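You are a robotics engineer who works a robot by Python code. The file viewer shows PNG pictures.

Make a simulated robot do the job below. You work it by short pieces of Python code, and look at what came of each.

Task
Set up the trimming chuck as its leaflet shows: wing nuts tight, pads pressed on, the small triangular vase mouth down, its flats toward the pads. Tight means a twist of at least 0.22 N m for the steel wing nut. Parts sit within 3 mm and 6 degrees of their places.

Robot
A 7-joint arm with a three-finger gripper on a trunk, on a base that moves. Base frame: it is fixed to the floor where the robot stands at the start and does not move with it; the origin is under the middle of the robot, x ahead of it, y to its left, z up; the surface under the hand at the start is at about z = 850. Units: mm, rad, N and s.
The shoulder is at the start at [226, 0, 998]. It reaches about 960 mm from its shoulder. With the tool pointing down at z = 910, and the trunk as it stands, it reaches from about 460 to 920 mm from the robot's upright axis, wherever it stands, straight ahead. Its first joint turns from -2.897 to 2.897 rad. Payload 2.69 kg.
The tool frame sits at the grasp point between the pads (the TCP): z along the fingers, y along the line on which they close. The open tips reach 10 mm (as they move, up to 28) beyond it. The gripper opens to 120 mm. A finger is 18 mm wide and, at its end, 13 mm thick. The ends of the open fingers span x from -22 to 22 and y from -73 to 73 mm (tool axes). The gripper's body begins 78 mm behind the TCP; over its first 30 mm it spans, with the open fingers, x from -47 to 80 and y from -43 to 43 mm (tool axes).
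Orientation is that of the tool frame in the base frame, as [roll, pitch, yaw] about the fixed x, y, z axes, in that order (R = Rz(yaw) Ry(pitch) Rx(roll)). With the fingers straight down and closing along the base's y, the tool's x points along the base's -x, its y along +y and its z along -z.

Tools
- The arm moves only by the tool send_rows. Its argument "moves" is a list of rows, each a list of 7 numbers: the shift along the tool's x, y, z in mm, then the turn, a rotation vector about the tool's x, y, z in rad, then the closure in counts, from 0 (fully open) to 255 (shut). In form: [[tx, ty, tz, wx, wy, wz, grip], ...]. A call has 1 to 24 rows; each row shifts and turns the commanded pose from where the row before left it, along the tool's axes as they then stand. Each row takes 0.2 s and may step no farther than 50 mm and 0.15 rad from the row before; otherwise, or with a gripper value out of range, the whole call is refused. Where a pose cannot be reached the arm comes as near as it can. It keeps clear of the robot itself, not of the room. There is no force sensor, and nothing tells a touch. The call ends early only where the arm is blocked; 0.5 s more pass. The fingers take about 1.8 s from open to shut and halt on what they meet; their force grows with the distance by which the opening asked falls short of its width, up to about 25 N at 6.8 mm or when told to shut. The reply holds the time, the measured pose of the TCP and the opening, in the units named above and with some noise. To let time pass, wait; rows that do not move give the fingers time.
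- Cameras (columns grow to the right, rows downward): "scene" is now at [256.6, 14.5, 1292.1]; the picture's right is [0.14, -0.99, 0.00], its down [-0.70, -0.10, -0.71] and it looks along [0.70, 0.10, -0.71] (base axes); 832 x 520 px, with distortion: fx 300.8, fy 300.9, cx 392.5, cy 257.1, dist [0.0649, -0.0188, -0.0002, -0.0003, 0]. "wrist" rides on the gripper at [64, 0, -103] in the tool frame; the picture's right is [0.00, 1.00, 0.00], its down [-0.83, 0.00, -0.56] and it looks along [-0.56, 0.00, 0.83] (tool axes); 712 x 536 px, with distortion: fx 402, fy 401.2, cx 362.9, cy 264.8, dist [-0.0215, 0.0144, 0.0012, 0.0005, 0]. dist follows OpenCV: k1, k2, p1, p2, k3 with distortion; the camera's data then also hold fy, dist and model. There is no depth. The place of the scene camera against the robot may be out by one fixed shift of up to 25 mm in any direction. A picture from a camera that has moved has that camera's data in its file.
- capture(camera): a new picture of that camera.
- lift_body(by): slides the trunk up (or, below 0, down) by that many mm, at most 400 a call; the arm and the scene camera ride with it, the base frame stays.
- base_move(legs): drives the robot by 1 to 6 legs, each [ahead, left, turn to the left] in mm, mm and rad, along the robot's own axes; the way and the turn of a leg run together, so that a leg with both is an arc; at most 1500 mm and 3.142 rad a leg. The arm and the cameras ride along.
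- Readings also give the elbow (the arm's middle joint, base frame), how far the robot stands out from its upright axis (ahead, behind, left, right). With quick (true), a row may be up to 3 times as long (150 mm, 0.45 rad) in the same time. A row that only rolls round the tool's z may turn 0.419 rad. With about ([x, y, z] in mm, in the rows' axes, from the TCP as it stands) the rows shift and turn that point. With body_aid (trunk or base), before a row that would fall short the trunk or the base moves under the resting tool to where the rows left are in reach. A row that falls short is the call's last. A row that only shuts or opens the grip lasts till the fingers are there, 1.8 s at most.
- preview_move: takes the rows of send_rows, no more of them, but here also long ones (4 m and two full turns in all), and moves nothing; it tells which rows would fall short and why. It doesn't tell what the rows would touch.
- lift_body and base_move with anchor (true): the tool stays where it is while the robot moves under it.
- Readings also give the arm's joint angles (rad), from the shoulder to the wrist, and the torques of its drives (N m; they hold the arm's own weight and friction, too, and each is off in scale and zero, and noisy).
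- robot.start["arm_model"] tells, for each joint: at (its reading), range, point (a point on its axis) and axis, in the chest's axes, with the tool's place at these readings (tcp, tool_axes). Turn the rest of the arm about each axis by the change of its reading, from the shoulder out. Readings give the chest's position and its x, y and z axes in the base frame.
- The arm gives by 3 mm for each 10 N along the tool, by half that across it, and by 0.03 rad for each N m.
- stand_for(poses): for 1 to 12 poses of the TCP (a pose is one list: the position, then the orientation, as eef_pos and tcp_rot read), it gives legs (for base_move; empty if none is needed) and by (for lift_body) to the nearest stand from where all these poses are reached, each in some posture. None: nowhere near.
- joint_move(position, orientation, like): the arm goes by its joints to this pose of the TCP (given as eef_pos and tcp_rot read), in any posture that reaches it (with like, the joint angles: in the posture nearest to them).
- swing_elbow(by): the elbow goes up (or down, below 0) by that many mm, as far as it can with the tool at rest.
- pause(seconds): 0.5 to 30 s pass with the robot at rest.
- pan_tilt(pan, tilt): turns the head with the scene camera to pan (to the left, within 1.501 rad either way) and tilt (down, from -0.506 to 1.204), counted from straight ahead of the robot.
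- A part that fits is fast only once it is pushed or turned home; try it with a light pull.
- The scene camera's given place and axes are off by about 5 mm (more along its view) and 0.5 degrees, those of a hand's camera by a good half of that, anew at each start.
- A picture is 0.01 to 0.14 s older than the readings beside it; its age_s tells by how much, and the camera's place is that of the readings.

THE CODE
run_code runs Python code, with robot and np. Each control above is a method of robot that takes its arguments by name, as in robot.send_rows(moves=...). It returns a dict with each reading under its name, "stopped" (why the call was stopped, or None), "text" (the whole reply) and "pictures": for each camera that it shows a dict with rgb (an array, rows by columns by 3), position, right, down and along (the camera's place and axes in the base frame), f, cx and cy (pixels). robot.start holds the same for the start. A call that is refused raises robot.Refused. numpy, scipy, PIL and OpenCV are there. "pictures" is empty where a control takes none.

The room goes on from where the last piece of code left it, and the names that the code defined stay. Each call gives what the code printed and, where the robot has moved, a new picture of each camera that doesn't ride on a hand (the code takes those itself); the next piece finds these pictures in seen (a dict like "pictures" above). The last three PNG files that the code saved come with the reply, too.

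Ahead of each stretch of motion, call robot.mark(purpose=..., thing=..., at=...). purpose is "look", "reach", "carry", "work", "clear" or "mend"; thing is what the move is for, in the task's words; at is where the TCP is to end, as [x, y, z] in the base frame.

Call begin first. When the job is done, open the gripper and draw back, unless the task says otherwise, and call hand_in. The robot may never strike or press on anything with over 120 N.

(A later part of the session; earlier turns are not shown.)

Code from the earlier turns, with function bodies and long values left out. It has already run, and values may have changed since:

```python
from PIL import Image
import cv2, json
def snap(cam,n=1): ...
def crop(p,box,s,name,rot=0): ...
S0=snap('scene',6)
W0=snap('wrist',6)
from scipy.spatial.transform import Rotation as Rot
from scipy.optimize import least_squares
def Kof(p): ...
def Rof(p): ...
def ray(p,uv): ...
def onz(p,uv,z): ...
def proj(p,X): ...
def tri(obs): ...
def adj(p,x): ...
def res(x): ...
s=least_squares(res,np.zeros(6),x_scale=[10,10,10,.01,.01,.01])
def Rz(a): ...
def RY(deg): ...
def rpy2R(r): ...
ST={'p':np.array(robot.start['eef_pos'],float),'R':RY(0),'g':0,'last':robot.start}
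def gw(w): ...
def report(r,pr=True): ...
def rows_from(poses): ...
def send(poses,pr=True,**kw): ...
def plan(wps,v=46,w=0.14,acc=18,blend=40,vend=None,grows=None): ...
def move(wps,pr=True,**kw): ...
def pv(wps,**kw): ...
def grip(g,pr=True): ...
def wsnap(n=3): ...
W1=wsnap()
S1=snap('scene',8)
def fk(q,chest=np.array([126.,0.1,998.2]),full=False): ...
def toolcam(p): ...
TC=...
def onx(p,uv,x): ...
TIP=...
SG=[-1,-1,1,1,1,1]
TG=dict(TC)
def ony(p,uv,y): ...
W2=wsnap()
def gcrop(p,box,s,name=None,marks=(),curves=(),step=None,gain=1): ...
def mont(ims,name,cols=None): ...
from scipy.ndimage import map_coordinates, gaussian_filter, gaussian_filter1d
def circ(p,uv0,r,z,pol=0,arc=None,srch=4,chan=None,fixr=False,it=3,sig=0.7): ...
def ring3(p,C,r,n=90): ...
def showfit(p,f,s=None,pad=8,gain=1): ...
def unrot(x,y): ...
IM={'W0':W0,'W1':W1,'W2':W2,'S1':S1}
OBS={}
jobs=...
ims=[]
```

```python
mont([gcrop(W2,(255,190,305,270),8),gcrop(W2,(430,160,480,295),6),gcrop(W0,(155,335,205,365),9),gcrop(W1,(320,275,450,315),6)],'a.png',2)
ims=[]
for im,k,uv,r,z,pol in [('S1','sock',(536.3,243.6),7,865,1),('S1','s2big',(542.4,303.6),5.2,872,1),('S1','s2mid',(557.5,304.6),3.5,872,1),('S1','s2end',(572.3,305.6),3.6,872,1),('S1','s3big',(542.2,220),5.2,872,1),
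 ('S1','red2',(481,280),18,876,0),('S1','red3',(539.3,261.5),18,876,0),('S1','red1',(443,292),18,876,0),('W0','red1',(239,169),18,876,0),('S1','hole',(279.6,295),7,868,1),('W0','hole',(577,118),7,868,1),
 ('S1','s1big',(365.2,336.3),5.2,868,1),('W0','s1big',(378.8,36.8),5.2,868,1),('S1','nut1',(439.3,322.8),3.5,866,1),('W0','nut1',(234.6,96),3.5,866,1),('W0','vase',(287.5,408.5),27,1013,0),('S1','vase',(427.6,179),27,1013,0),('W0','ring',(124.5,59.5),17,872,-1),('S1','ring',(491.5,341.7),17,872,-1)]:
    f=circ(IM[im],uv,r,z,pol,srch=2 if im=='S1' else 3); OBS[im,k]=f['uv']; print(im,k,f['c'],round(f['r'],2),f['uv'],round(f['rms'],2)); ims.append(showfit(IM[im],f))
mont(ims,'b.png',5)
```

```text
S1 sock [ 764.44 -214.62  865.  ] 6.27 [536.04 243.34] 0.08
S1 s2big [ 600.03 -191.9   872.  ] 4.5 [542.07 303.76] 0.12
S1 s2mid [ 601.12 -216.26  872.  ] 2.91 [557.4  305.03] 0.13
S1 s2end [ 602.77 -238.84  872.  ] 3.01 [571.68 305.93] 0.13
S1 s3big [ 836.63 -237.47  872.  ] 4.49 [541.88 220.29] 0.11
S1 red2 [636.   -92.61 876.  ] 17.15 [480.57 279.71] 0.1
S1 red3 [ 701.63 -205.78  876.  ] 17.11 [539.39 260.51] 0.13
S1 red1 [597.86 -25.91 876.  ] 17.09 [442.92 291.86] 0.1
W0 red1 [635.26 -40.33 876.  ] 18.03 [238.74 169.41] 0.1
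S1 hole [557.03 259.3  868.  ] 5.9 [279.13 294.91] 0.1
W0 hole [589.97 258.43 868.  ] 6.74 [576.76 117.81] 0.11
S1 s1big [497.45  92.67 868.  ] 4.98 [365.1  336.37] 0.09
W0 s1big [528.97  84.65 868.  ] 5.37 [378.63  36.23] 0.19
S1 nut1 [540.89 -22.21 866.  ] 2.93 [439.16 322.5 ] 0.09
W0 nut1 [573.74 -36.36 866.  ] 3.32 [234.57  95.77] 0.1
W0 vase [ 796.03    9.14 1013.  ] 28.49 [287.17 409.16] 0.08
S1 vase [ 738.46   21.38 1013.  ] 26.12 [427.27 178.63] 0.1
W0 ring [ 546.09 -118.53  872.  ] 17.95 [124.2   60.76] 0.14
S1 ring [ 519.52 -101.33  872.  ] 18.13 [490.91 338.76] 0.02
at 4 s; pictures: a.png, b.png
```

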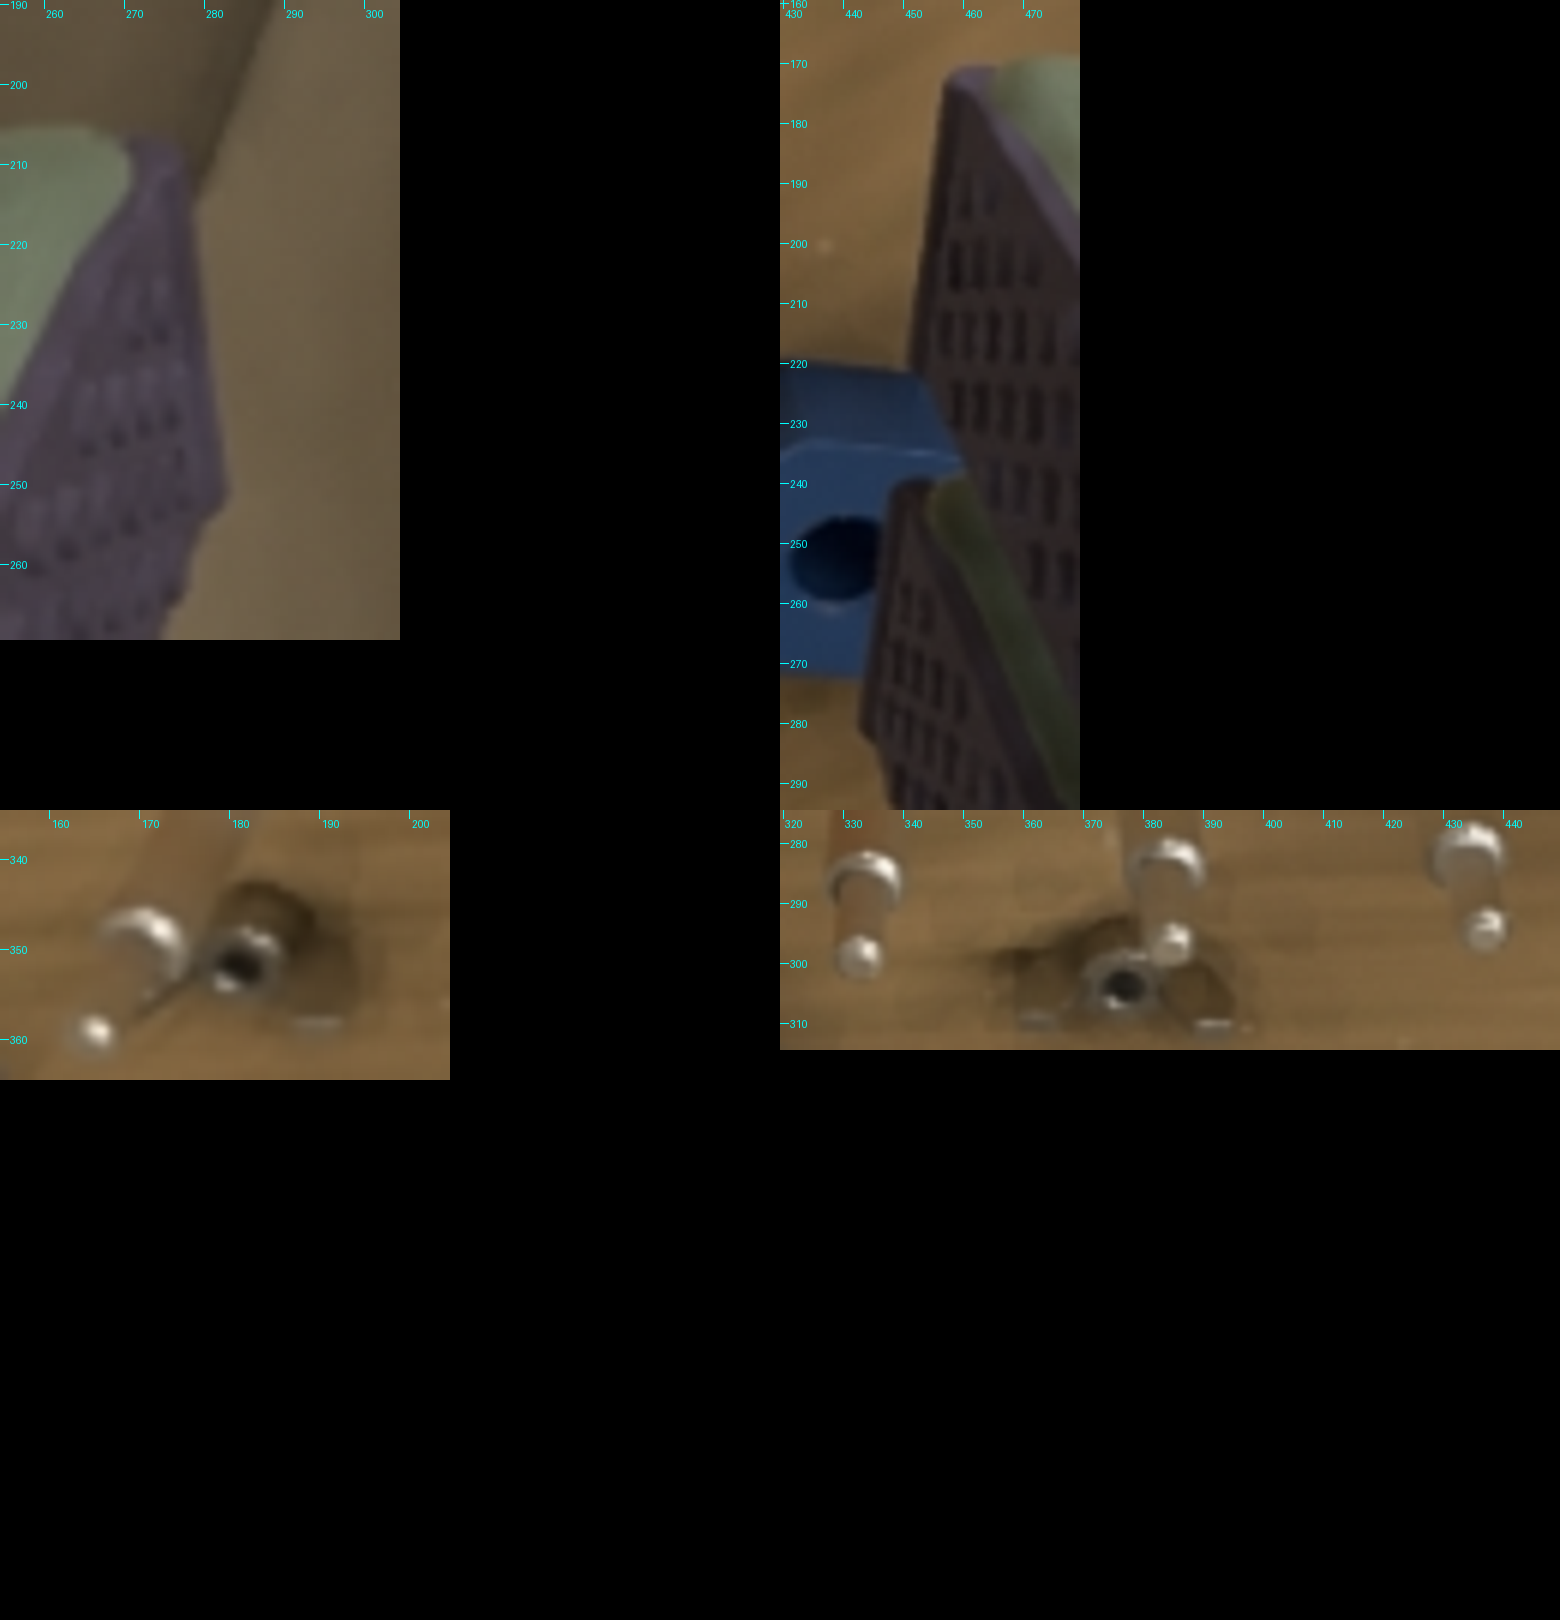

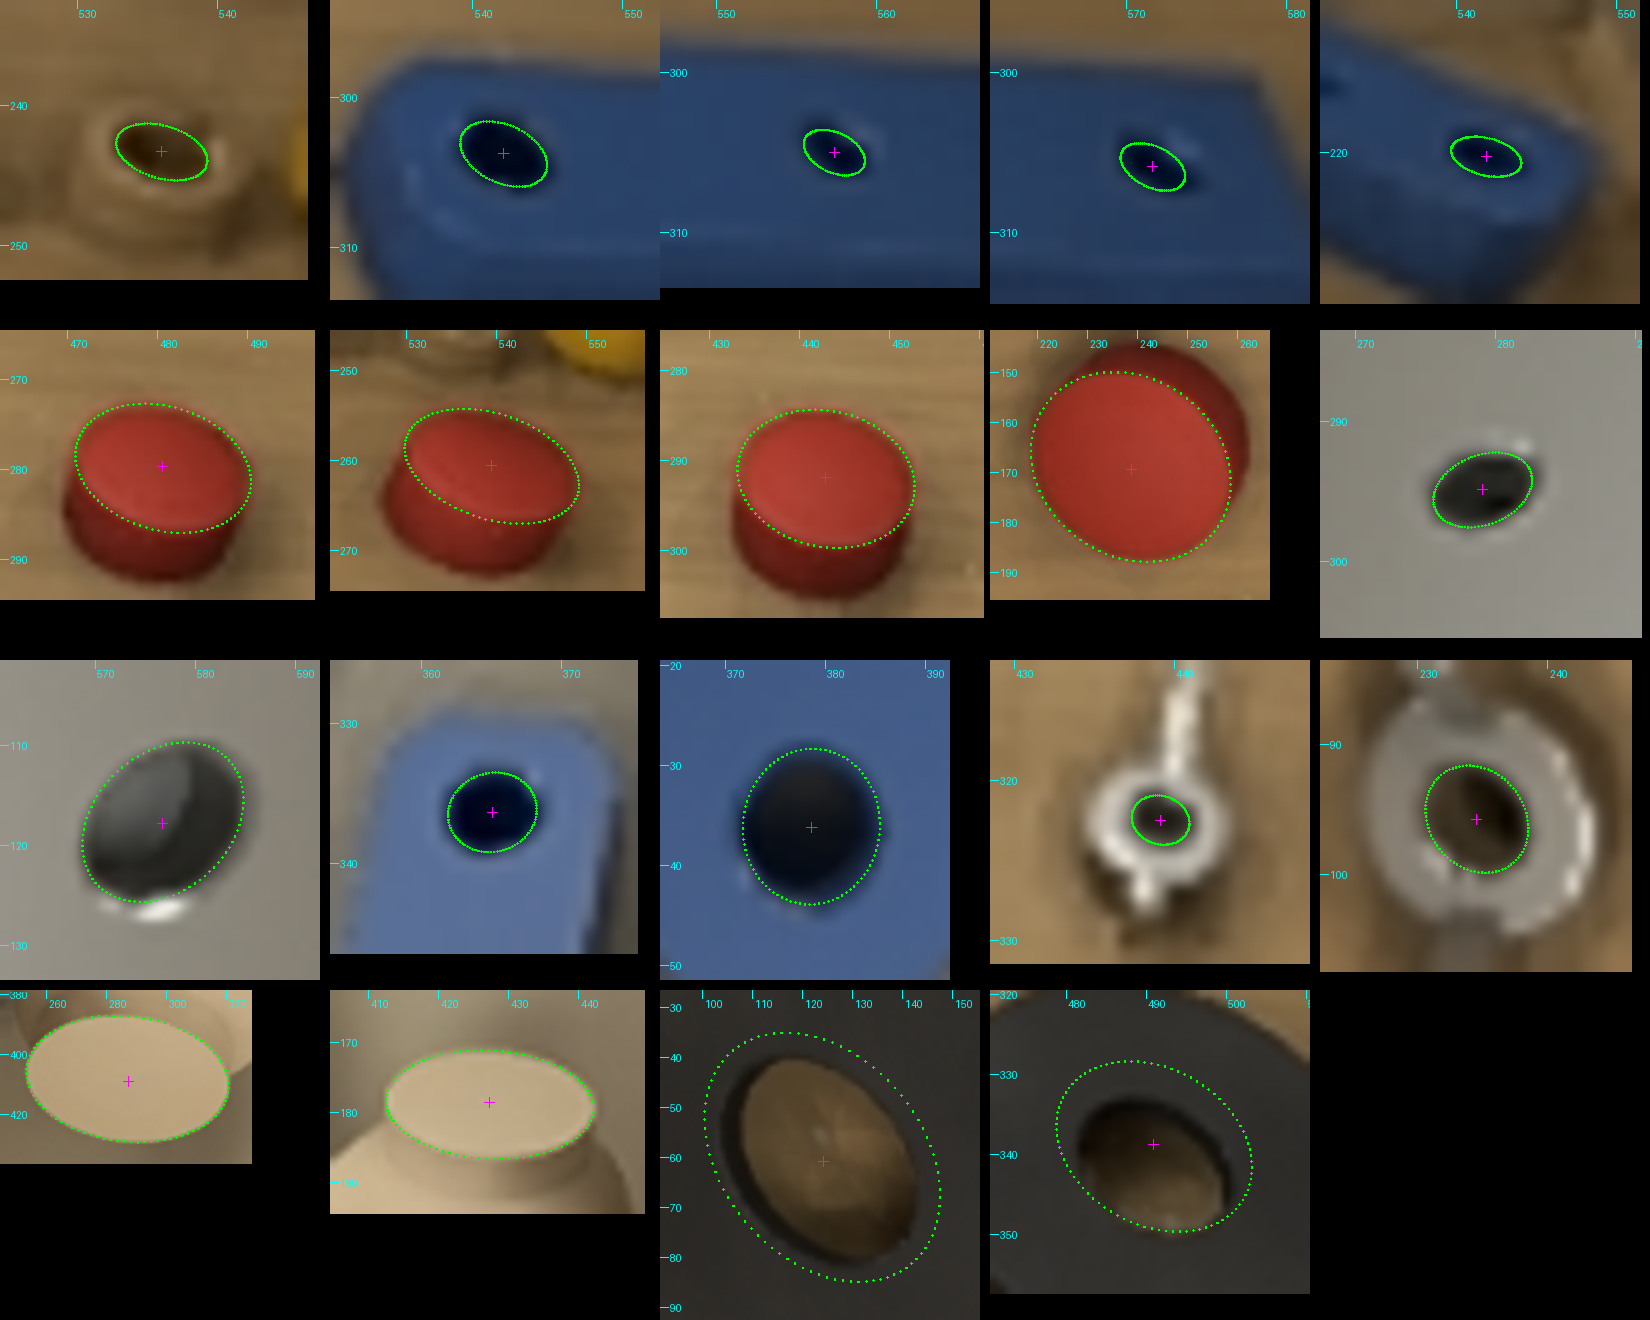

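```python
del OBS['W0','ring'],OBS['S1','ring']
OBS['W0','nut2']=np.array([180.9,351.9]); OBS['W2','rod3']=np.array([588.3,99.6]); OBS['W1','rod3']=np.array([332.6,299.4]); OBS['W1','rod1']=np.array([437.1,294.6]);OBS['W0','rod1']=np.array([164.7,359.4])
TIP[59.6]=[(277.3,207.5),(283.2,252),(457,171),(450.5,221.5),(448,240),(442.4,282)]
WS=[W0,W1,W2]
def givenmount():
    ms=[toolcam(w) for w in WS]
    return np.mean([m[0] for m in ms],0),Rot.from_matrix([m[1] for m in ms]).mean().as_matrix()
def camadj(p,x):
    q=dict(p); R=Rof(p); q['position']=p['position']+R@x[:3]; R=R@Rot.from_rotvec(x[3:6]).as_matrix(); q['right'],q['down'],q['along']=R.T; return q
def mkTG():
    pc,Rc=givenmount(); T=dict(TC); T['position']=pc; T['right'],T['down'],T['along']=Rc.T; return T
CAL={'w':np.zeros(6),'s':s.x.copy()}
SIG={}
def BA(usetips=True,pr=True,ppos=0.15,prot=0.0005):
    names=sorted({k for im,k in OBS if sum(1 for i2,k2 in OBS if k2==k)>1}); ims=sorted({im for im,k in OBS if k in names}); wi=[i for i in ims if i[0]=='W']
    TG=mkTG(); ws=list(TIP)
    def cams(x):
        return {im:(camadj(IM[im],x[:6]+x[12+6*wi.index(im):18+6*wi.index(im)]) if im[0]=='W' else adj(IM[im],x[6:12])) for im in ims}
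    n0=12+6*len(wi); x0=np.r_[CAL['w'],CAL['s'],np.zeros(6*len(wi))]; C=cams(x0)
    X0=[tri([(C[im],OBS[im,k]) for im in ims if (im,k) in OBS])[0] for k in names]
    x0=np.r_[x0,np.ravel(X0),0,0,[20]*len(ws)]; n1=n0+3*len(names)
    idx={im:[j for j,k in enumerate(names) if (im,k) in OBS] for im in ims}
    UV={im:np.array([OBS[im,names[j]] for j in idx[im]]) for im in ims}; SGs={im:np.array([SIG.get((im,names[j]),.3) for j in idx[im]])[:,None] for im in ims}
    def res(x):
        C=cams(x);X=x[n0:n1].reshape(-1,3);out=[((proj(C[im],X[idx[im]])-UV[im])/SGs[im]).ravel() for im in ims]
        T=camadj(TG,x[:6]);dy,dx=x[n1:n1+2]
        for j,w in enumerate(ws):
            P=np.array([[xx+dx*e,sg*(w/2+dy),x[n1+2+j]] for xx,sg,e in zip([9,-9,22,4,-4,-22],SG,[1,-1,1,-1,1,-1])])
            out.append(((proj(T,P)-TIP[w])/(0.8 if usetips else 1e3)).ravel())
        out+=[x[:3]/2.5,x[3:6]/.005,x[6:9]/20,x[9:12]/.009,(x[12:n0].reshape(-1,6)/([ppos]*3+[prot]*3)).ravel(),[dy/1,dx/.5,(x[n1+2]-10)/1.]]
        return np.concatenate(out)
    s=least_squares(res,x0,x_scale='jac',loss='soft_l1',f_scale=2); x=s.x
    cov=np.linalg.pinv(s.jac.T@s.jac); sd=np.sqrt(np.diag(cov))
    CAL['w'],CAL['s']=x[:6].copy(),x[6:12].copy(); CAL['T']=camadj(TG,x[:6]); CAL['TG']=TG
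    X={k:x[n0+3*j:n0+3*j+3] for j,k in enumerate(names)}; CAL['X']=X; C=cams(x)
    if pr:
        print('cost',round(s.cost,1),'n',len(s.fun)-len(x),'wrist',x[:3],np.degrees(x[3:6]),'sd',sd[:3],np.degrees(sd[3:6]),'\nscene',x[6:9],np.degrees(x[9:12]),'cam in tool',CAL['T']['position'],'given',TG['position'])
        print('tips dy,dx',x[n1:n1+2],dict(zip(ws,x[n1+2:].round(1))))
        for j,k in enumerate(names): print(k,X[k],'sd',sd[n0+3*j:n0+3*j+3],'maxres',round(max(np.abs(proj(C[im],X[k])-OBS[im,k]).max() for im in ims if (im,k) in OBS),2))
    return s
_=BA(False); _=BA(True)
```

```text
cost 6.6 n 61 wrist [-0.48 -4.04 -1.93] [ 0.19 -0.34 -0.04] sd [1.18 2.09 2.5 ] [0.2  0.11 0.13] 
scene [13.86 -8.28 17.62] [-0.49 -0.35 -0.36] cam in tool [  69.26   -1.12 -101.25] given [  64.83   -0.63 -101.89]
tips dy,dx [0. 0.] {119.9: np.float64(10.0), 79.5: np.float64(21.4), 59.6: np.float64(24.9)}
hole [582.91 251.59 874.27] sd [1.36 2.08 4.03] maxres 0.07
nut1 [566.75 -37.31 871.35] sd [1.01 1.52 3.42] maxres 0.02
nut2 [ 868.92 -157.93  870.89] sd [1.39 1.28 3.06] maxres 0.14
red1 [627.94 -41.85 879.33] sd [1.19 1.49 3.43] maxres 0.05
red2 [ 668.44 -111.86  878.57] sd [0.97 1.38 3.01] maxres 0.06
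red3 [ 737.24 -230.65  879.32] sd [1.21 1.32 3.35] maxres 0.1
rod1 [ 790.44 -120.9   956.98] sd [1.09 1.3  3.03] maxres 0.23
rod3 [ 795.09 -192.56  957.41] sd [1.4  1.24 3.08] maxres 0.26
s1big [523.11  81.98 871.2 ] sd [1.04 1.49 3.61] maxres 0.08
s2big [ 627.25 -213.37  878.68] sd [0.88 1.36 3.07] maxres 0.06
s2end [ 630.27 -262.57  878.68] sd [0.86 1.38 3.22] maxres 0.12
s2mid [ 628.73 -238.8   878.65] sd [0.87 1.35 3.1 ] maxres 0.15
s3big [ 873.53 -263.11  879.44] sd [2.13 1.18 3.58] maxres 0.22
sock [ 796.7  -237.59  873.55] sd [1.35 1.19 3.21] maxres 0.07
vase [ 785.77    7.77 1015.4 ] sd [3.07 1.37 3.62] maxres 0.02
cost 12.0 n 61 wrist [ 0.22 -5.31  0.45] [ 0.09 -0.33  0.06] sd [0.24 0.6  0.92] [0.11 0.08 0.07] 
scene [14.56 -7.45 15.02] [-0.42 -0.37 -0.43] cam in tool [ 69.    -0.42 -98.56] given [  64.83   -0.63 -101.89]
tips dy,dx [0.18 0.04] {119.9: np.float64(9.6), 79.5: np.float64(23.2), 59.6: np.float64(26.7)}
hole [584.07 252.64 872.07] sd [0.97 1.52 2.92] maxres 0.08
nut1 [567.62 -36.22 868.66] sd [0.61 0.62 2.02] maxres 0.04
nut2 [ 870.23 -157.4   868.14] sd [0.63 0.43 1.27] maxres 0.27
red1 [628.82 -40.86 876.68] sd [0.86 0.63 2.04] maxres 0.04
red2 [ 669.32 -110.94  875.84] sd [0.46 0.38 1.21] maxres 0.06
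red3 [ 738.15 -229.95  876.27] sd [0.79 0.47 1.9 ] maxres 0.1
rod1 [ 791.23 -120.23  954.53] sd [0.58 0.32 1.21] maxres 0.28
rod3 [ 796.15 -191.97  954.47] sd [0.48 0.28 1.26] maxres 0.27
s1big [524.11  83.13 868.71] sd [0.58 0.47 2.31] maxres 0.08
s2big [ 627.98 -212.45  875.75] sd [0.4  0.38 1.3 ] maxres 0.06
s2end [ 630.94 -261.69  875.7 ] sd [0.4  0.5  1.61] maxres 0.13
s2mid [ 629.43 -237.9   875.69] sd [0.4  0.41 1.34] maxres 0.14
s3big [ 875.24 -262.87  875.91] sd [1.37 0.41 2.15] maxres 0.21
sock [ 797.94 -237.1   870.2 ] sd [0.56 0.29 1.53] maxres 0.07
vase [ 786.76    8.37 1012.93] sd [2.8  0.64 2.27] maxres 0.04
at 4 s; pictures: none, as the robot has not moved
```

```python
def cal(p): return camadj(p,CAL['w']) if p['f']>350 else adj(p,CAL['s'])
def tipz(w): return 28-65.25+np.sqrt(65.25**2-(w/2-15)**2)
def toolpose(p):
    TG=CAL['TG']; R=Rof(p)@Rof(TG).T; return p['position']-R@TG['position'],R
w2,w1,s1,w0=cal(W2),cal(W1),cal(S1),cal(W0)
print(tri([(w2,OBS['W2','conetop']),(s1,(558.6,233.3))]))
def silh(p,c,prof): return [ring3(p,[c[0],c[1],z],r,60) for z,r in prof]
top=tri([(w2,OBS['W2','conetop']),(s1,(558.6,233.3))])[0]
def yel(p,box):
    a=p['rgb'].astype(float); m=(a[...,0]-a[...,2])/(a[...,0]+a[...,2]+1)
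    from skimage import measure
    sub=m[box[1]:box[3],box[0]:box[2]]; cs=measure.find_contours(sub,0.58); c=max(cs,key=len); return c[:,::-1]+box[:2]
try:
    E2=yel(W2,(330,108,398,186)); E1=yel(S1,(542,226,570,256))
except Exception as e: print(e)
mont([gcrop(S1,(535,222,575,260),16,curves=silh(s1,top,[(top[2],7),(top[2]-20,13),(top[2]-38,13),(857,6)])),gcrop(W2,(325,105,405,185),8,curves=silh(w2,top,[(top[2],7),(top[2]-20,13),(top[2]-38,13),(857,6)])),gcrop(S1,(535,222,575,260),16),gcrop(S1,(250,120,275,152),19)],'a.png',2)
```

```text
(array([ 796.13, -269.58,  903.49]), [array([-0.2,  0. ]), array([-0., -0.])])
No module named 'skimage'
at 4 s; pictures: a.png
```

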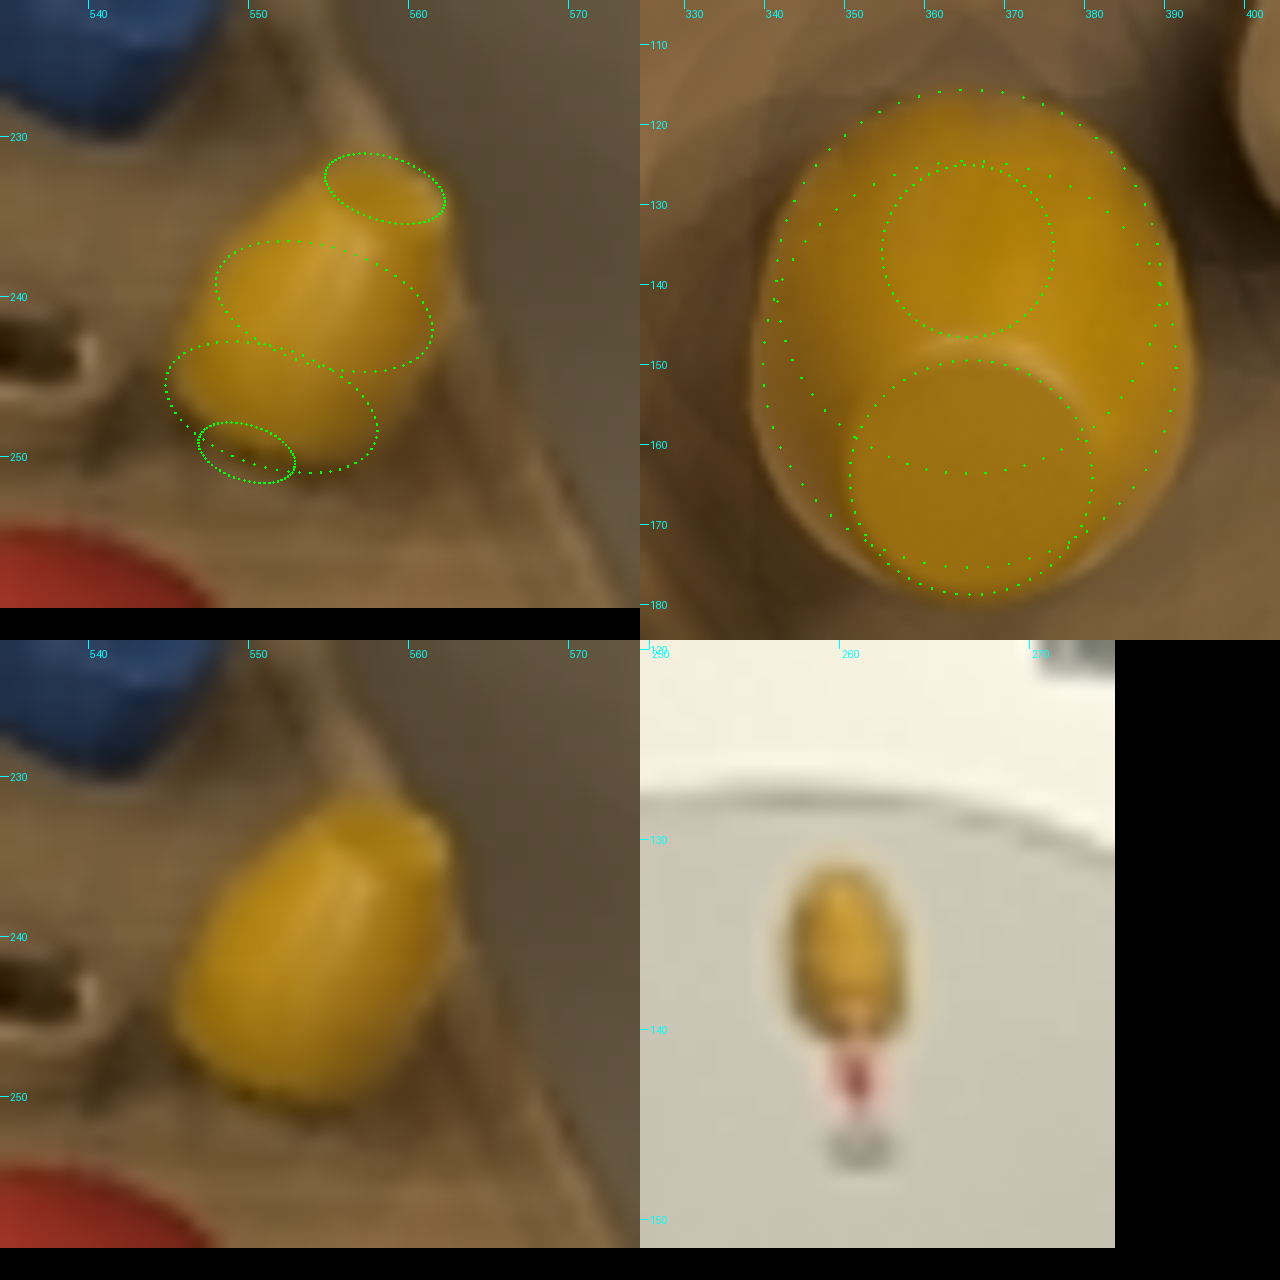

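```python
ERR={'p':np.zeros(3),'r':np.zeros(3)}
NW=[3]
def look(n=3,name=None,pr=True):
    p=wsnap(n); WS.append(p); k='W%d'%NW[0]; NW[0]+=1; IM[k]=p; p['id']=k
    tp,tR=toolpose(p); p['ap'],p['aR']=tp,tR; ERR['p']=tp-ST['p']; ERR['r']=Rot.from_matrix(tR@ST['R'].T).as_rotvec()
    if pr: print(k,'tool',tp,'err',ERR['p'],'rot',np.degrees(ERR['r']))
    if name: crop(p,(0,0,712,536),2,name,180)
    return cal(p)
tp,tR=toolpose(W2); ERR['p']=tp-ST['p']; print(ERR)
move([(np.array([796.1,-269.6,935])-ERR['p'],None,gw(48)),(np.array([796.1,-269.6,902.5])-ERR['p'],None,gw(48))],vend=10)
w=look(name='a.png')
f=circ(w,(796.1,-269.6,0),7,903.5,0,srch=5); print(f['c'],f['r'],f['uv']); showfit(w,f).save('b.png')
print(tri([(w2,OBS['W2','conetop']),(w,f['uv'])]))
```

```text
{'p': array([ 0.18, -0.57, -0.18]), 'r': array([0., 0., 0.])}
t 5.3 p [ 796.5 -269.2  906.1] err [ 0.58 -0.17  3.42] rot err deg [ 0.38 -0.55  0.  ] w 50.4 g 153 
   q [1.018, 1.745, -1.431, 1.127, -1.466, 1.761, -2.485] tq [0.88, 17.27, 6.31, -0.85, -0.2, 0.39, 0.03] stop None
W3 tool [ 795.84 -267.92  906.15] err [-0.08  1.11  3.47] rot [ 0.21 -0.36  0.09]
[ 796.24 -269.01  903.5 ] 6.155895198504069 [362.63 271.1 ]
(array([ 796.46, -269.4 ,  902.94]), [array([0.5, 0. ]), array([-0.7, -0. ])])
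at 5 s; pictures: scene, a.png, b.png
```

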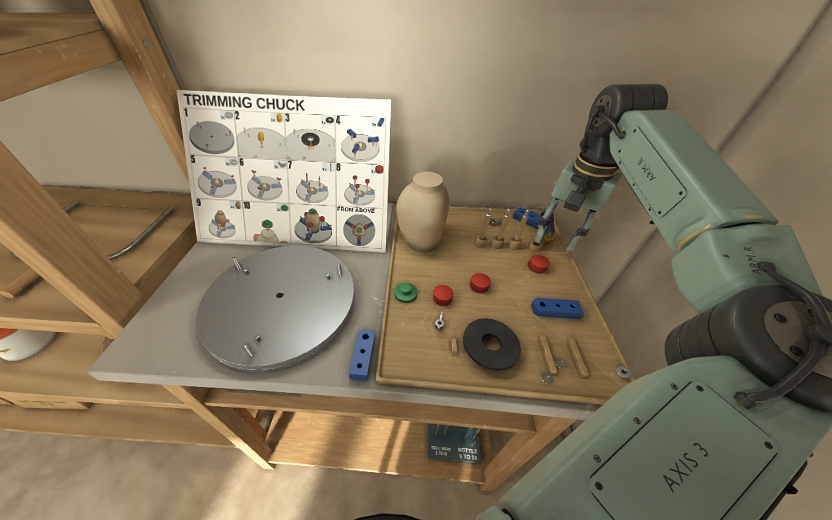

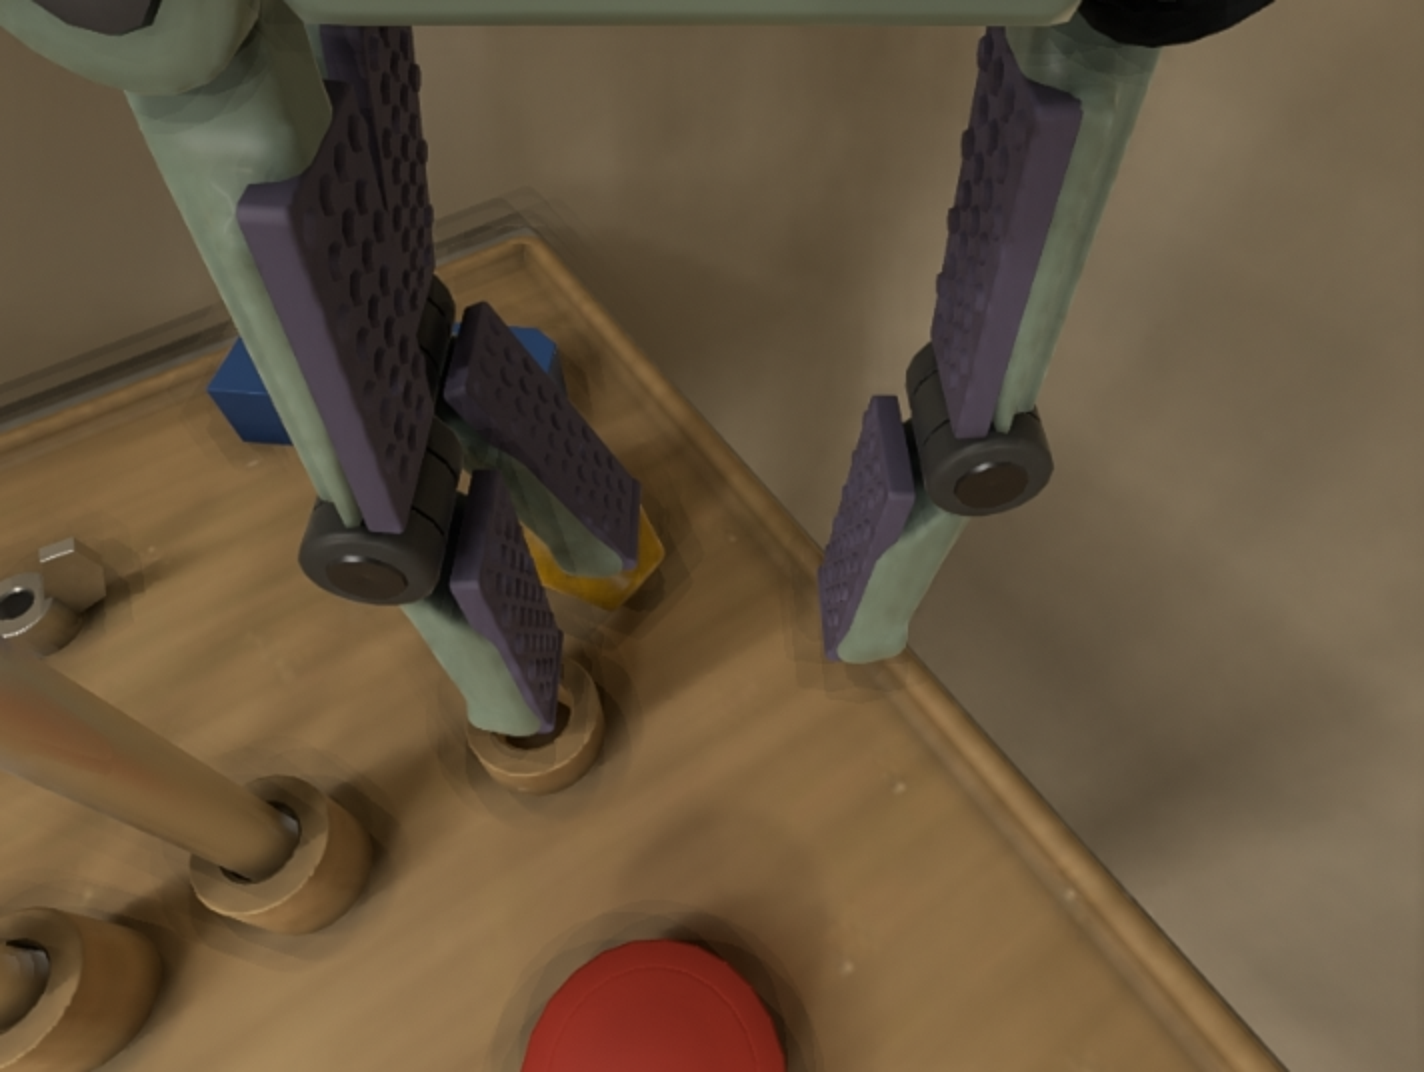

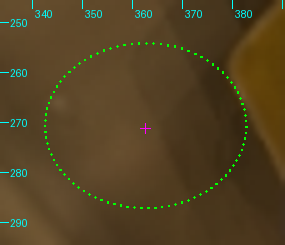

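```python
S2=snap('scene',4); s2=cal(S2)
mont([gcrop(S0,(510,200,600,280),8),gcrop(S2,(510,200,600,280),8,gain=1.3),gcrop(w,(300,150,540,330),3,marks=[proj(w,[796.1,-269.6,857]),proj(w,[796.1,-269.6,903])],gain=1.3),gcrop(S1,(510,200,600,280),8)],'a.png',2)
print(ST['last']['text'])
```

```text
clock: 5.3
eef_pos: [796.5, -269.2, 906.1]
tcp_rot: [3.131, 0.005, 2.618]
gripper_width: 50.4
joint angles: [1.018, 1.745, -1.431, 1.127, -1.466, 1.761, -2.485]
joint torques: [0.88, 17.27, 6.31, -0.85, -0.2, 0.39, 0.03]
elbow: [443.1, -279.6, 1064.8]
joints allow a turn about the tool's z of: [5.585, -0.524]
trunk travel left (down, up): [-575.0, 38.0]
robot x, y, heading: [0.7, -1.6, 0.0]
stands out: [845.0, 306.0, 306.0, 350.0]
chest position: [125.9, 0.1, 998.6]
chest axes: [[1.0, 0.0, 0.0002], [0.0, 1.0, 0.0], [-0.0002, 0.0, 1.0]]
head pan, tilt: [0.143, 0.784]
at 5 s; pictures: a.png
```

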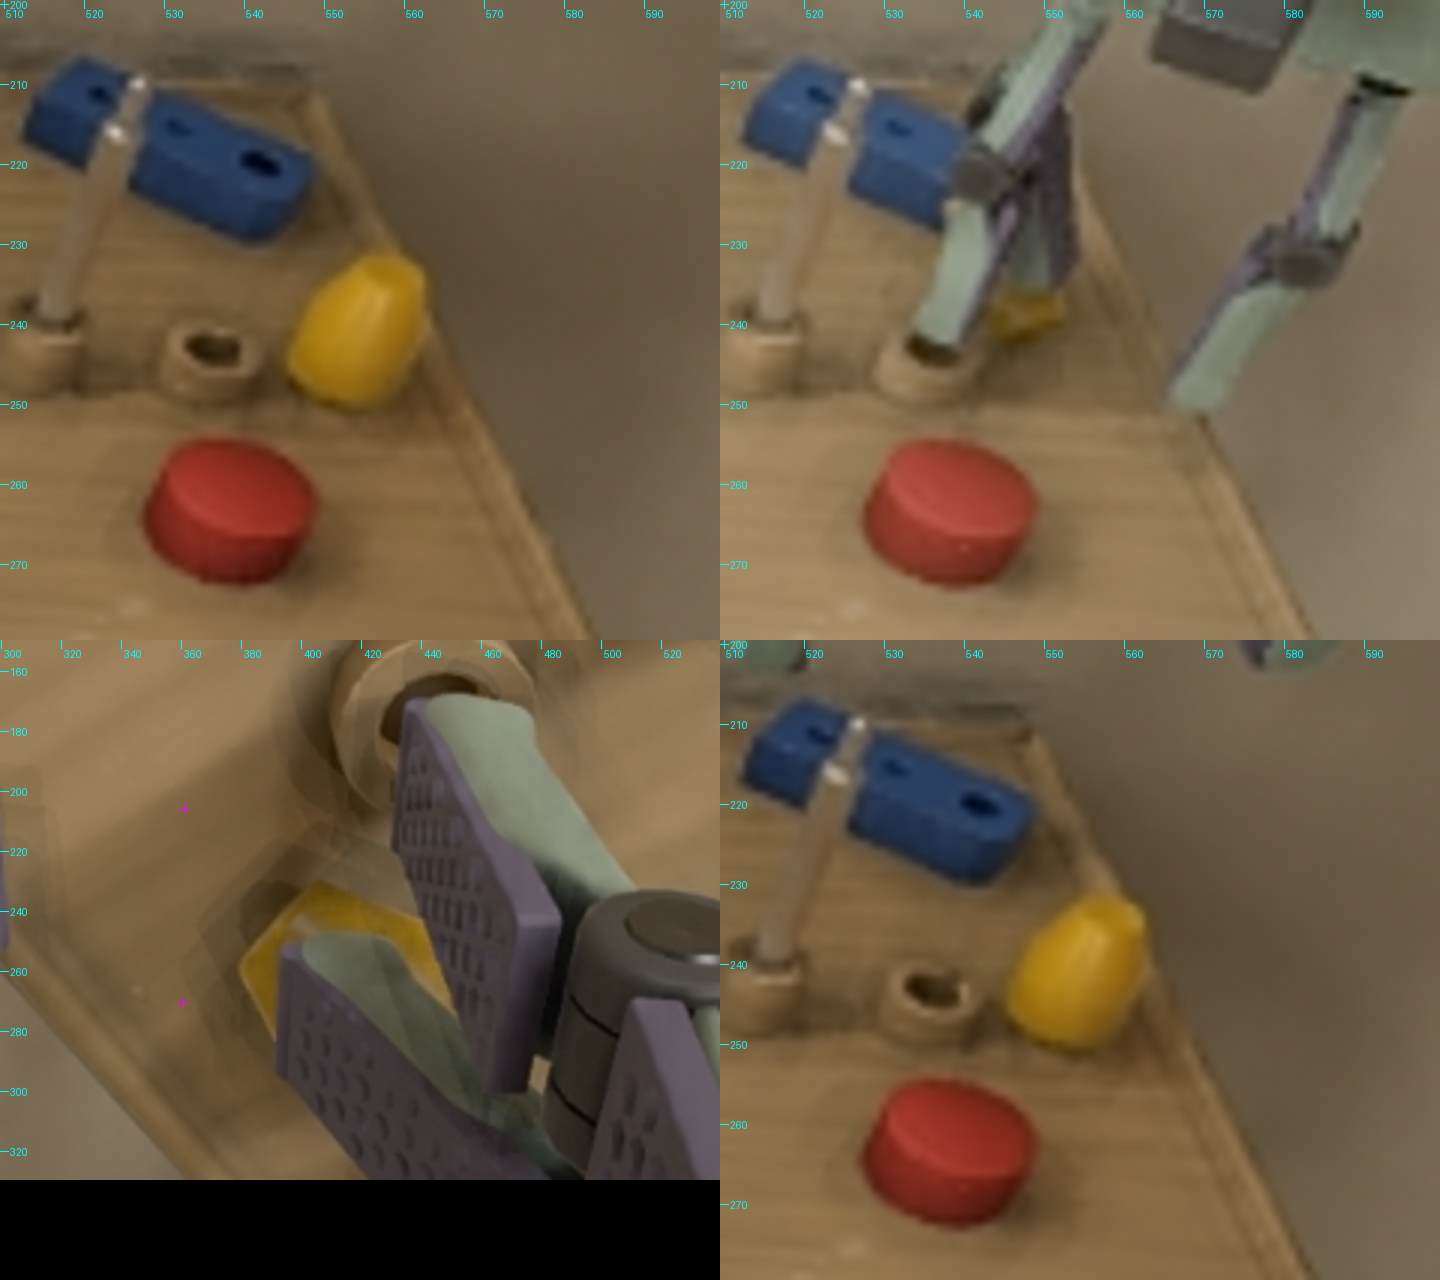

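```python
robot.mark(purpose='mend',thing='yellow centring cone (tipped over)',at=[796,-269,965])
move([(ST['p']+[0,0,62],None,None)],acc=8)
w=look(name='a.png'); S3=snap('scene',4)
gcrop(S3,(510,200,600,280),10,'b.png',gain=1.3)
```

```text
t 6.6 p [ 797.4 -268.9  965. ] err [1.48 0.13 0.32] rot err deg [0.19 0.02 0.  ] w 48.5 g 153 
   q [0.967, 1.831, -1.401, 1.014, -1.429, 1.85, -2.529] tq [-0.56, 20.4, 8.52, -1.46, -0.06, -0.03, 0.04] stop None
W4 tool [ 798.02 -269.6   964.81] err [ 2.1  -0.57  0.12] rot [0.16 0.22 0.08]
at 7 s; pictures: scene, a.png, b.png
```

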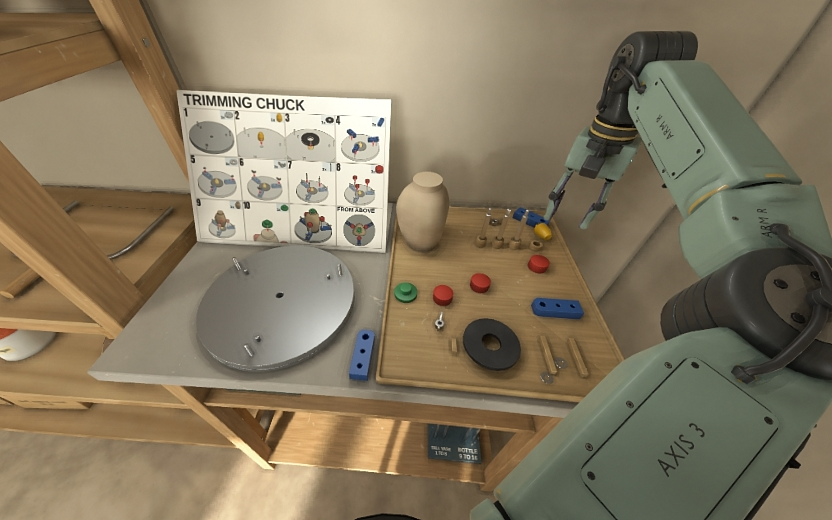

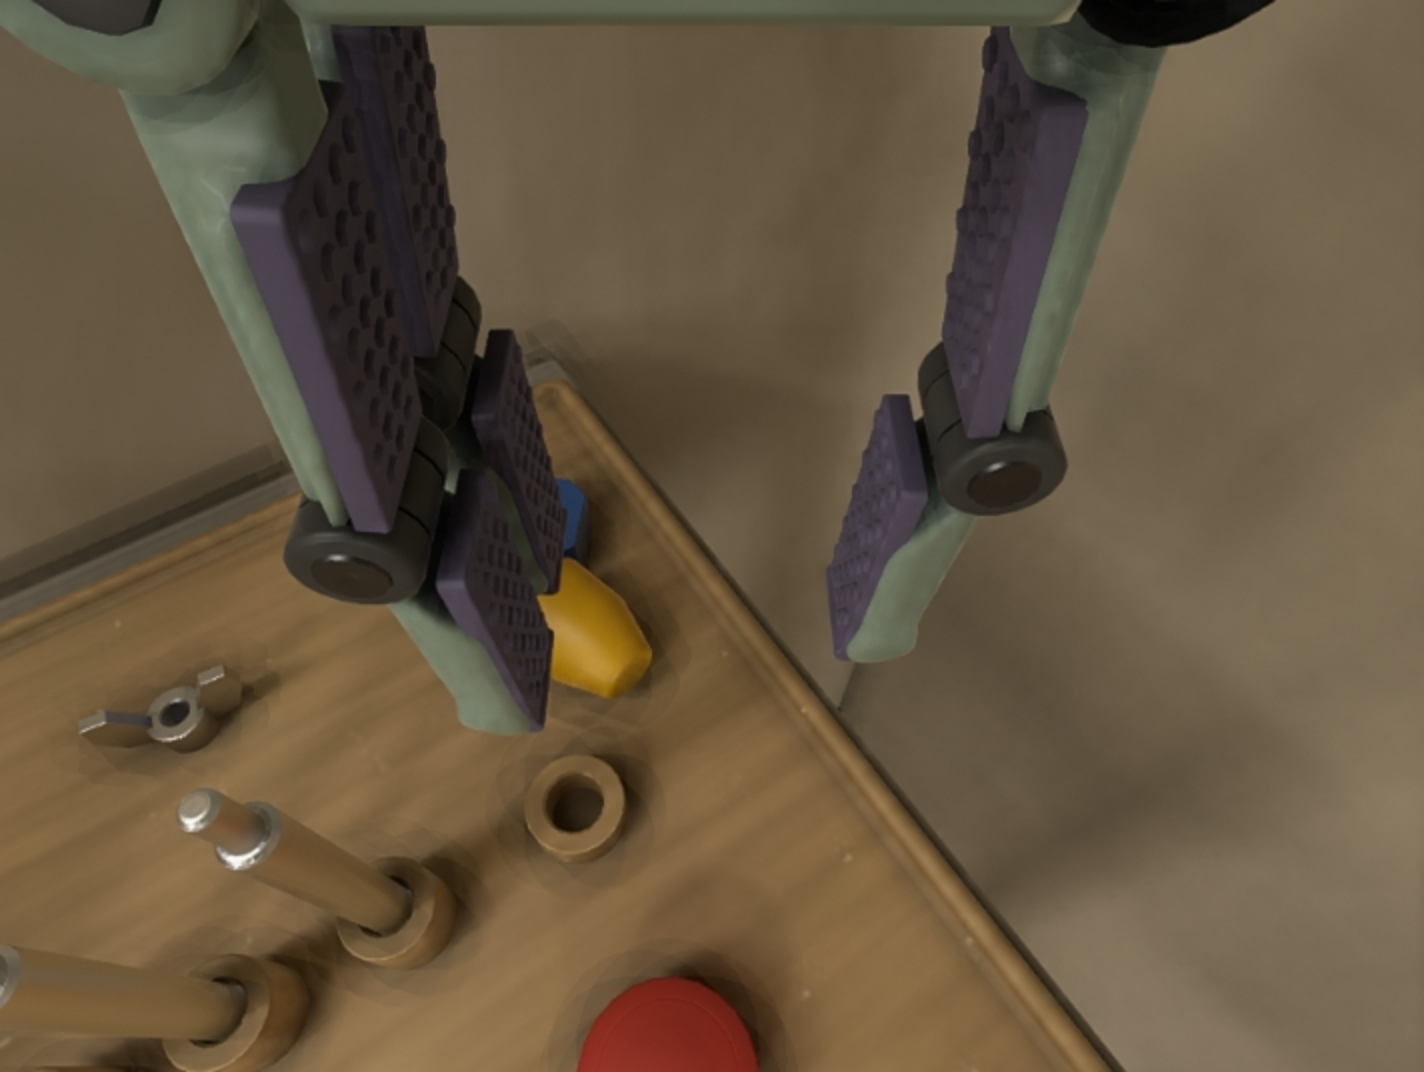

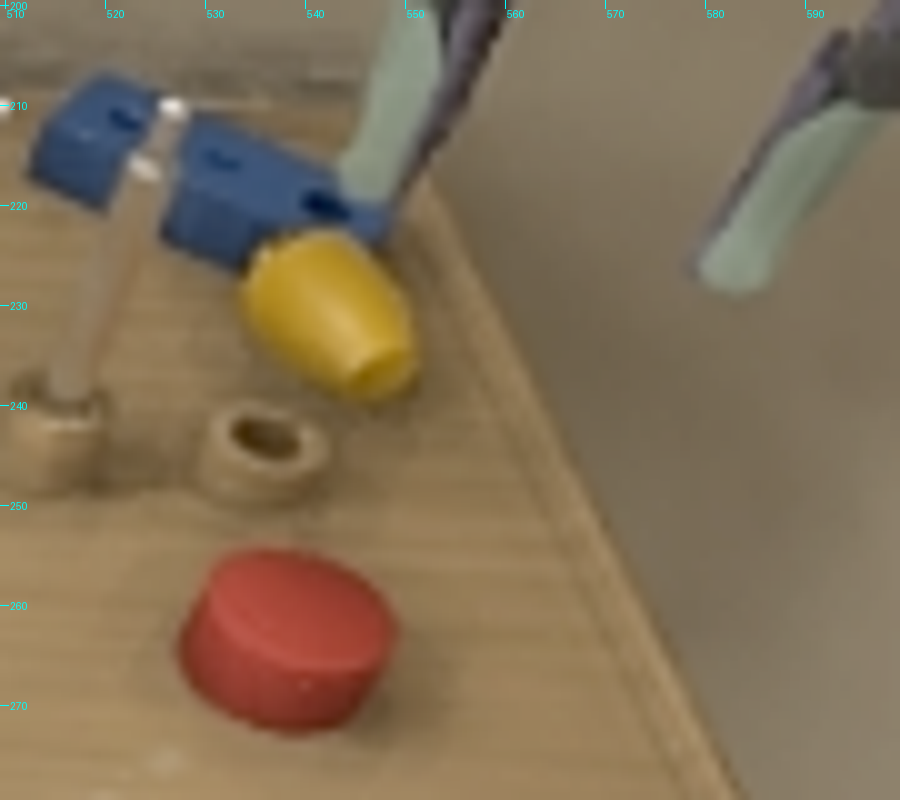

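```python
W4=IM['W4']; w4=cal(W4); s3=cal(S3)
mont([gcrop(W4,(375,175,455,265),9,gain=1.4),gcrop(IM['W3'],(370,220,470,310),8,gain=1.4)],'a.png')
print(tri([(w4,(395.3,200.3)),(s3,(547.6,236.3))]))
for z in (869,871,873): print(onz(w4,(395.3,200.3),z), onz(w4,(425,232),z),onz(s3,(539,227.5),z))
```

```text
(array([ 820.92, -264.43,  873.7 ]), [array([0.4, 0. ]), array([0.1, 0. ])])
[ 822.86 -265.3   869.  ] [ 847.86 -259.84  869.  ] [ 856.44 -255.02  869.  ]
[ 822. -265.  871.] [ 846.74 -259.59  871.  ] [ 853.77 -253.83  871.  ]
[ 821.13 -264.7   873.  ] [ 845.61 -259.35  873.  ] [ 851.1  -252.63  873.  ]
at 7 s; pictures: a.png
```

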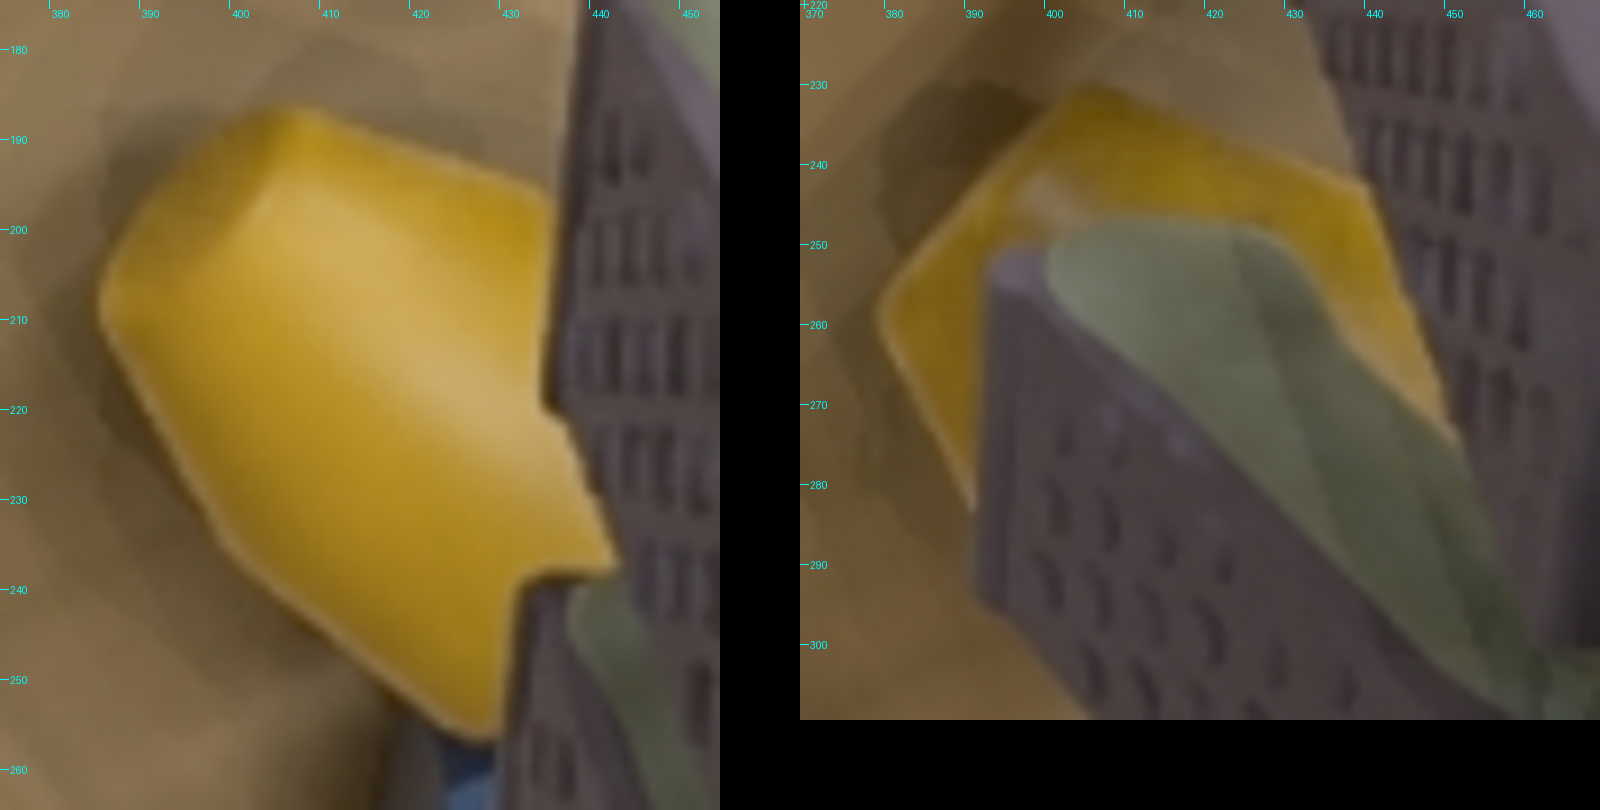

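```python
def contour(p,box,score,thr,up=6,excl=None):
    box=[int(b) for b in box]; a=p['rgb'][box[1]:box[3],box[0]:box[2]].astype(np.float32)
    m=score(cv2.resize(a,None,fx=up,fy=up,interpolation=cv2.INTER_CUBIC))
    cs,_=cv2.findContours((m>thr).astype(np.uint8),cv2.RETR_EXTERNAL,cv2.CHAIN_APPROX_NONE)
    c=max(cs,key=cv2.contourArea)[::up,0].astype(float); c=(c+.5)/up-.5+box[:2]
    ok=(c[:,0]>box[0]+1)&(c[:,0]<box[2]-2)&(c[:,1]>box[1]+1)&(c[:,1]<box[3]-2)
    if excl: ok&=~excl(c[:,0],c[:,1])
    return c[ok]
yscore=lambda a:((a[...,0]+a[...,1])/2-a[...,2])/((a[...,0]+a[...,1])/2+a[...,2]+1)
def revpts(c,ax,prof,n=48):
    ax=np.array(ax,float)/np.linalg.norm(ax);u=np.cross(ax,[.3,.5,.81]);u/=np.linalg.norm(u);v=np.cross(ax,u);th=np.linspace(0,2*np.pi,n,endpoint=False)
    return np.concatenate([np.array(c)+h*ax+r*(np.outer(np.cos(th),u)+np.outer(np.sin(th),v)) for h,r in prof])
from scipy.spatial import ConvexHull
def hulld(p,X,E):
    H=ConvexHull(proj(p,X)); return (E@H.equations[:,:2].T+H.equations[:,2]).max(1)
def hullc(p,X):
    uv=proj(p,X);v=uv[ConvexHull(uv).vertices];v=np.r_[v,v[:1]];return np.concatenate([np.linspace(a,b,max(2,int(np.linalg.norm(a-b)))) for a,b in zip(v[:-1],v[1:])])
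Ea=contour(W2,(330,108,398,186),yscore,.5); Eb=contour(S1,(542,226,570,256),yscore,.5)
Ec=contour(W4,(378,180,450,262),yscore,.45,excl=lambda u,v:(u>433)|((u>428)&(v>230))); Ed=contour(S3,(530,218,556,243),yscore,.45)
def prof(x): return [(0,x[0]),(x[1],x[0]),(x[2],x[3])]
def rs(x):
    A=revpts(x[4:7],[x[12],x[13],1],prof(x)); ax=[np.cos(x[10]),np.sin(x[10]),x[11]]; B=revpts(x[7:10],ax,prof(x))
    return np.r_[hulld(w2,A,Ea),hulld(s1,A,Eb),hulld(w4,B,Ec),hulld(s3,B,Ed)]
s=least_squares(rs,[14,19,38,7.5,796,-269.6,866,857,-255,872,np.radians(195),0,0,0],loss='soft_l1',f_scale=.5,x_scale=[1]*10+[.03]*4); x=s.x; print(x,np.degrees(x[10:14]),np.sqrt(np.mean(s.fun**2)))
A=revpts(x[4:7],[x[12],x[13],1],prof(x)); B=revpts(x[7:10],[np.cos(x[10]),np.sin(x[10]),x[11]],prof(x)); CONE=x.copy()
mont([gcrop(w2,(325,105,405,185),6,marks=Ea[::6],curves=[hullc(w2,A)]),gcrop(s1,(535,222,575,260),12,marks=Eb[::3],curves=[hullc(s1,A)]),gcrop(w4,(378,180,458,262),6,marks=Ec[::6],curves=[hullc(w4,B)]),gcrop(s3,(523,212,563,252),12,marks=Ed[::3],curves=[hullc(s3,B)])],'a.png',2)
```

```text
[  12.83   23.96   33.88   10.79  796.03 -269.11  866.52  855.69 -259.51  860.07    3.25    0.43   -0.06    0.04] [185.98  24.47  -3.36   2.03] 4.406429729086268
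at 7 s; pictures: a.png
```

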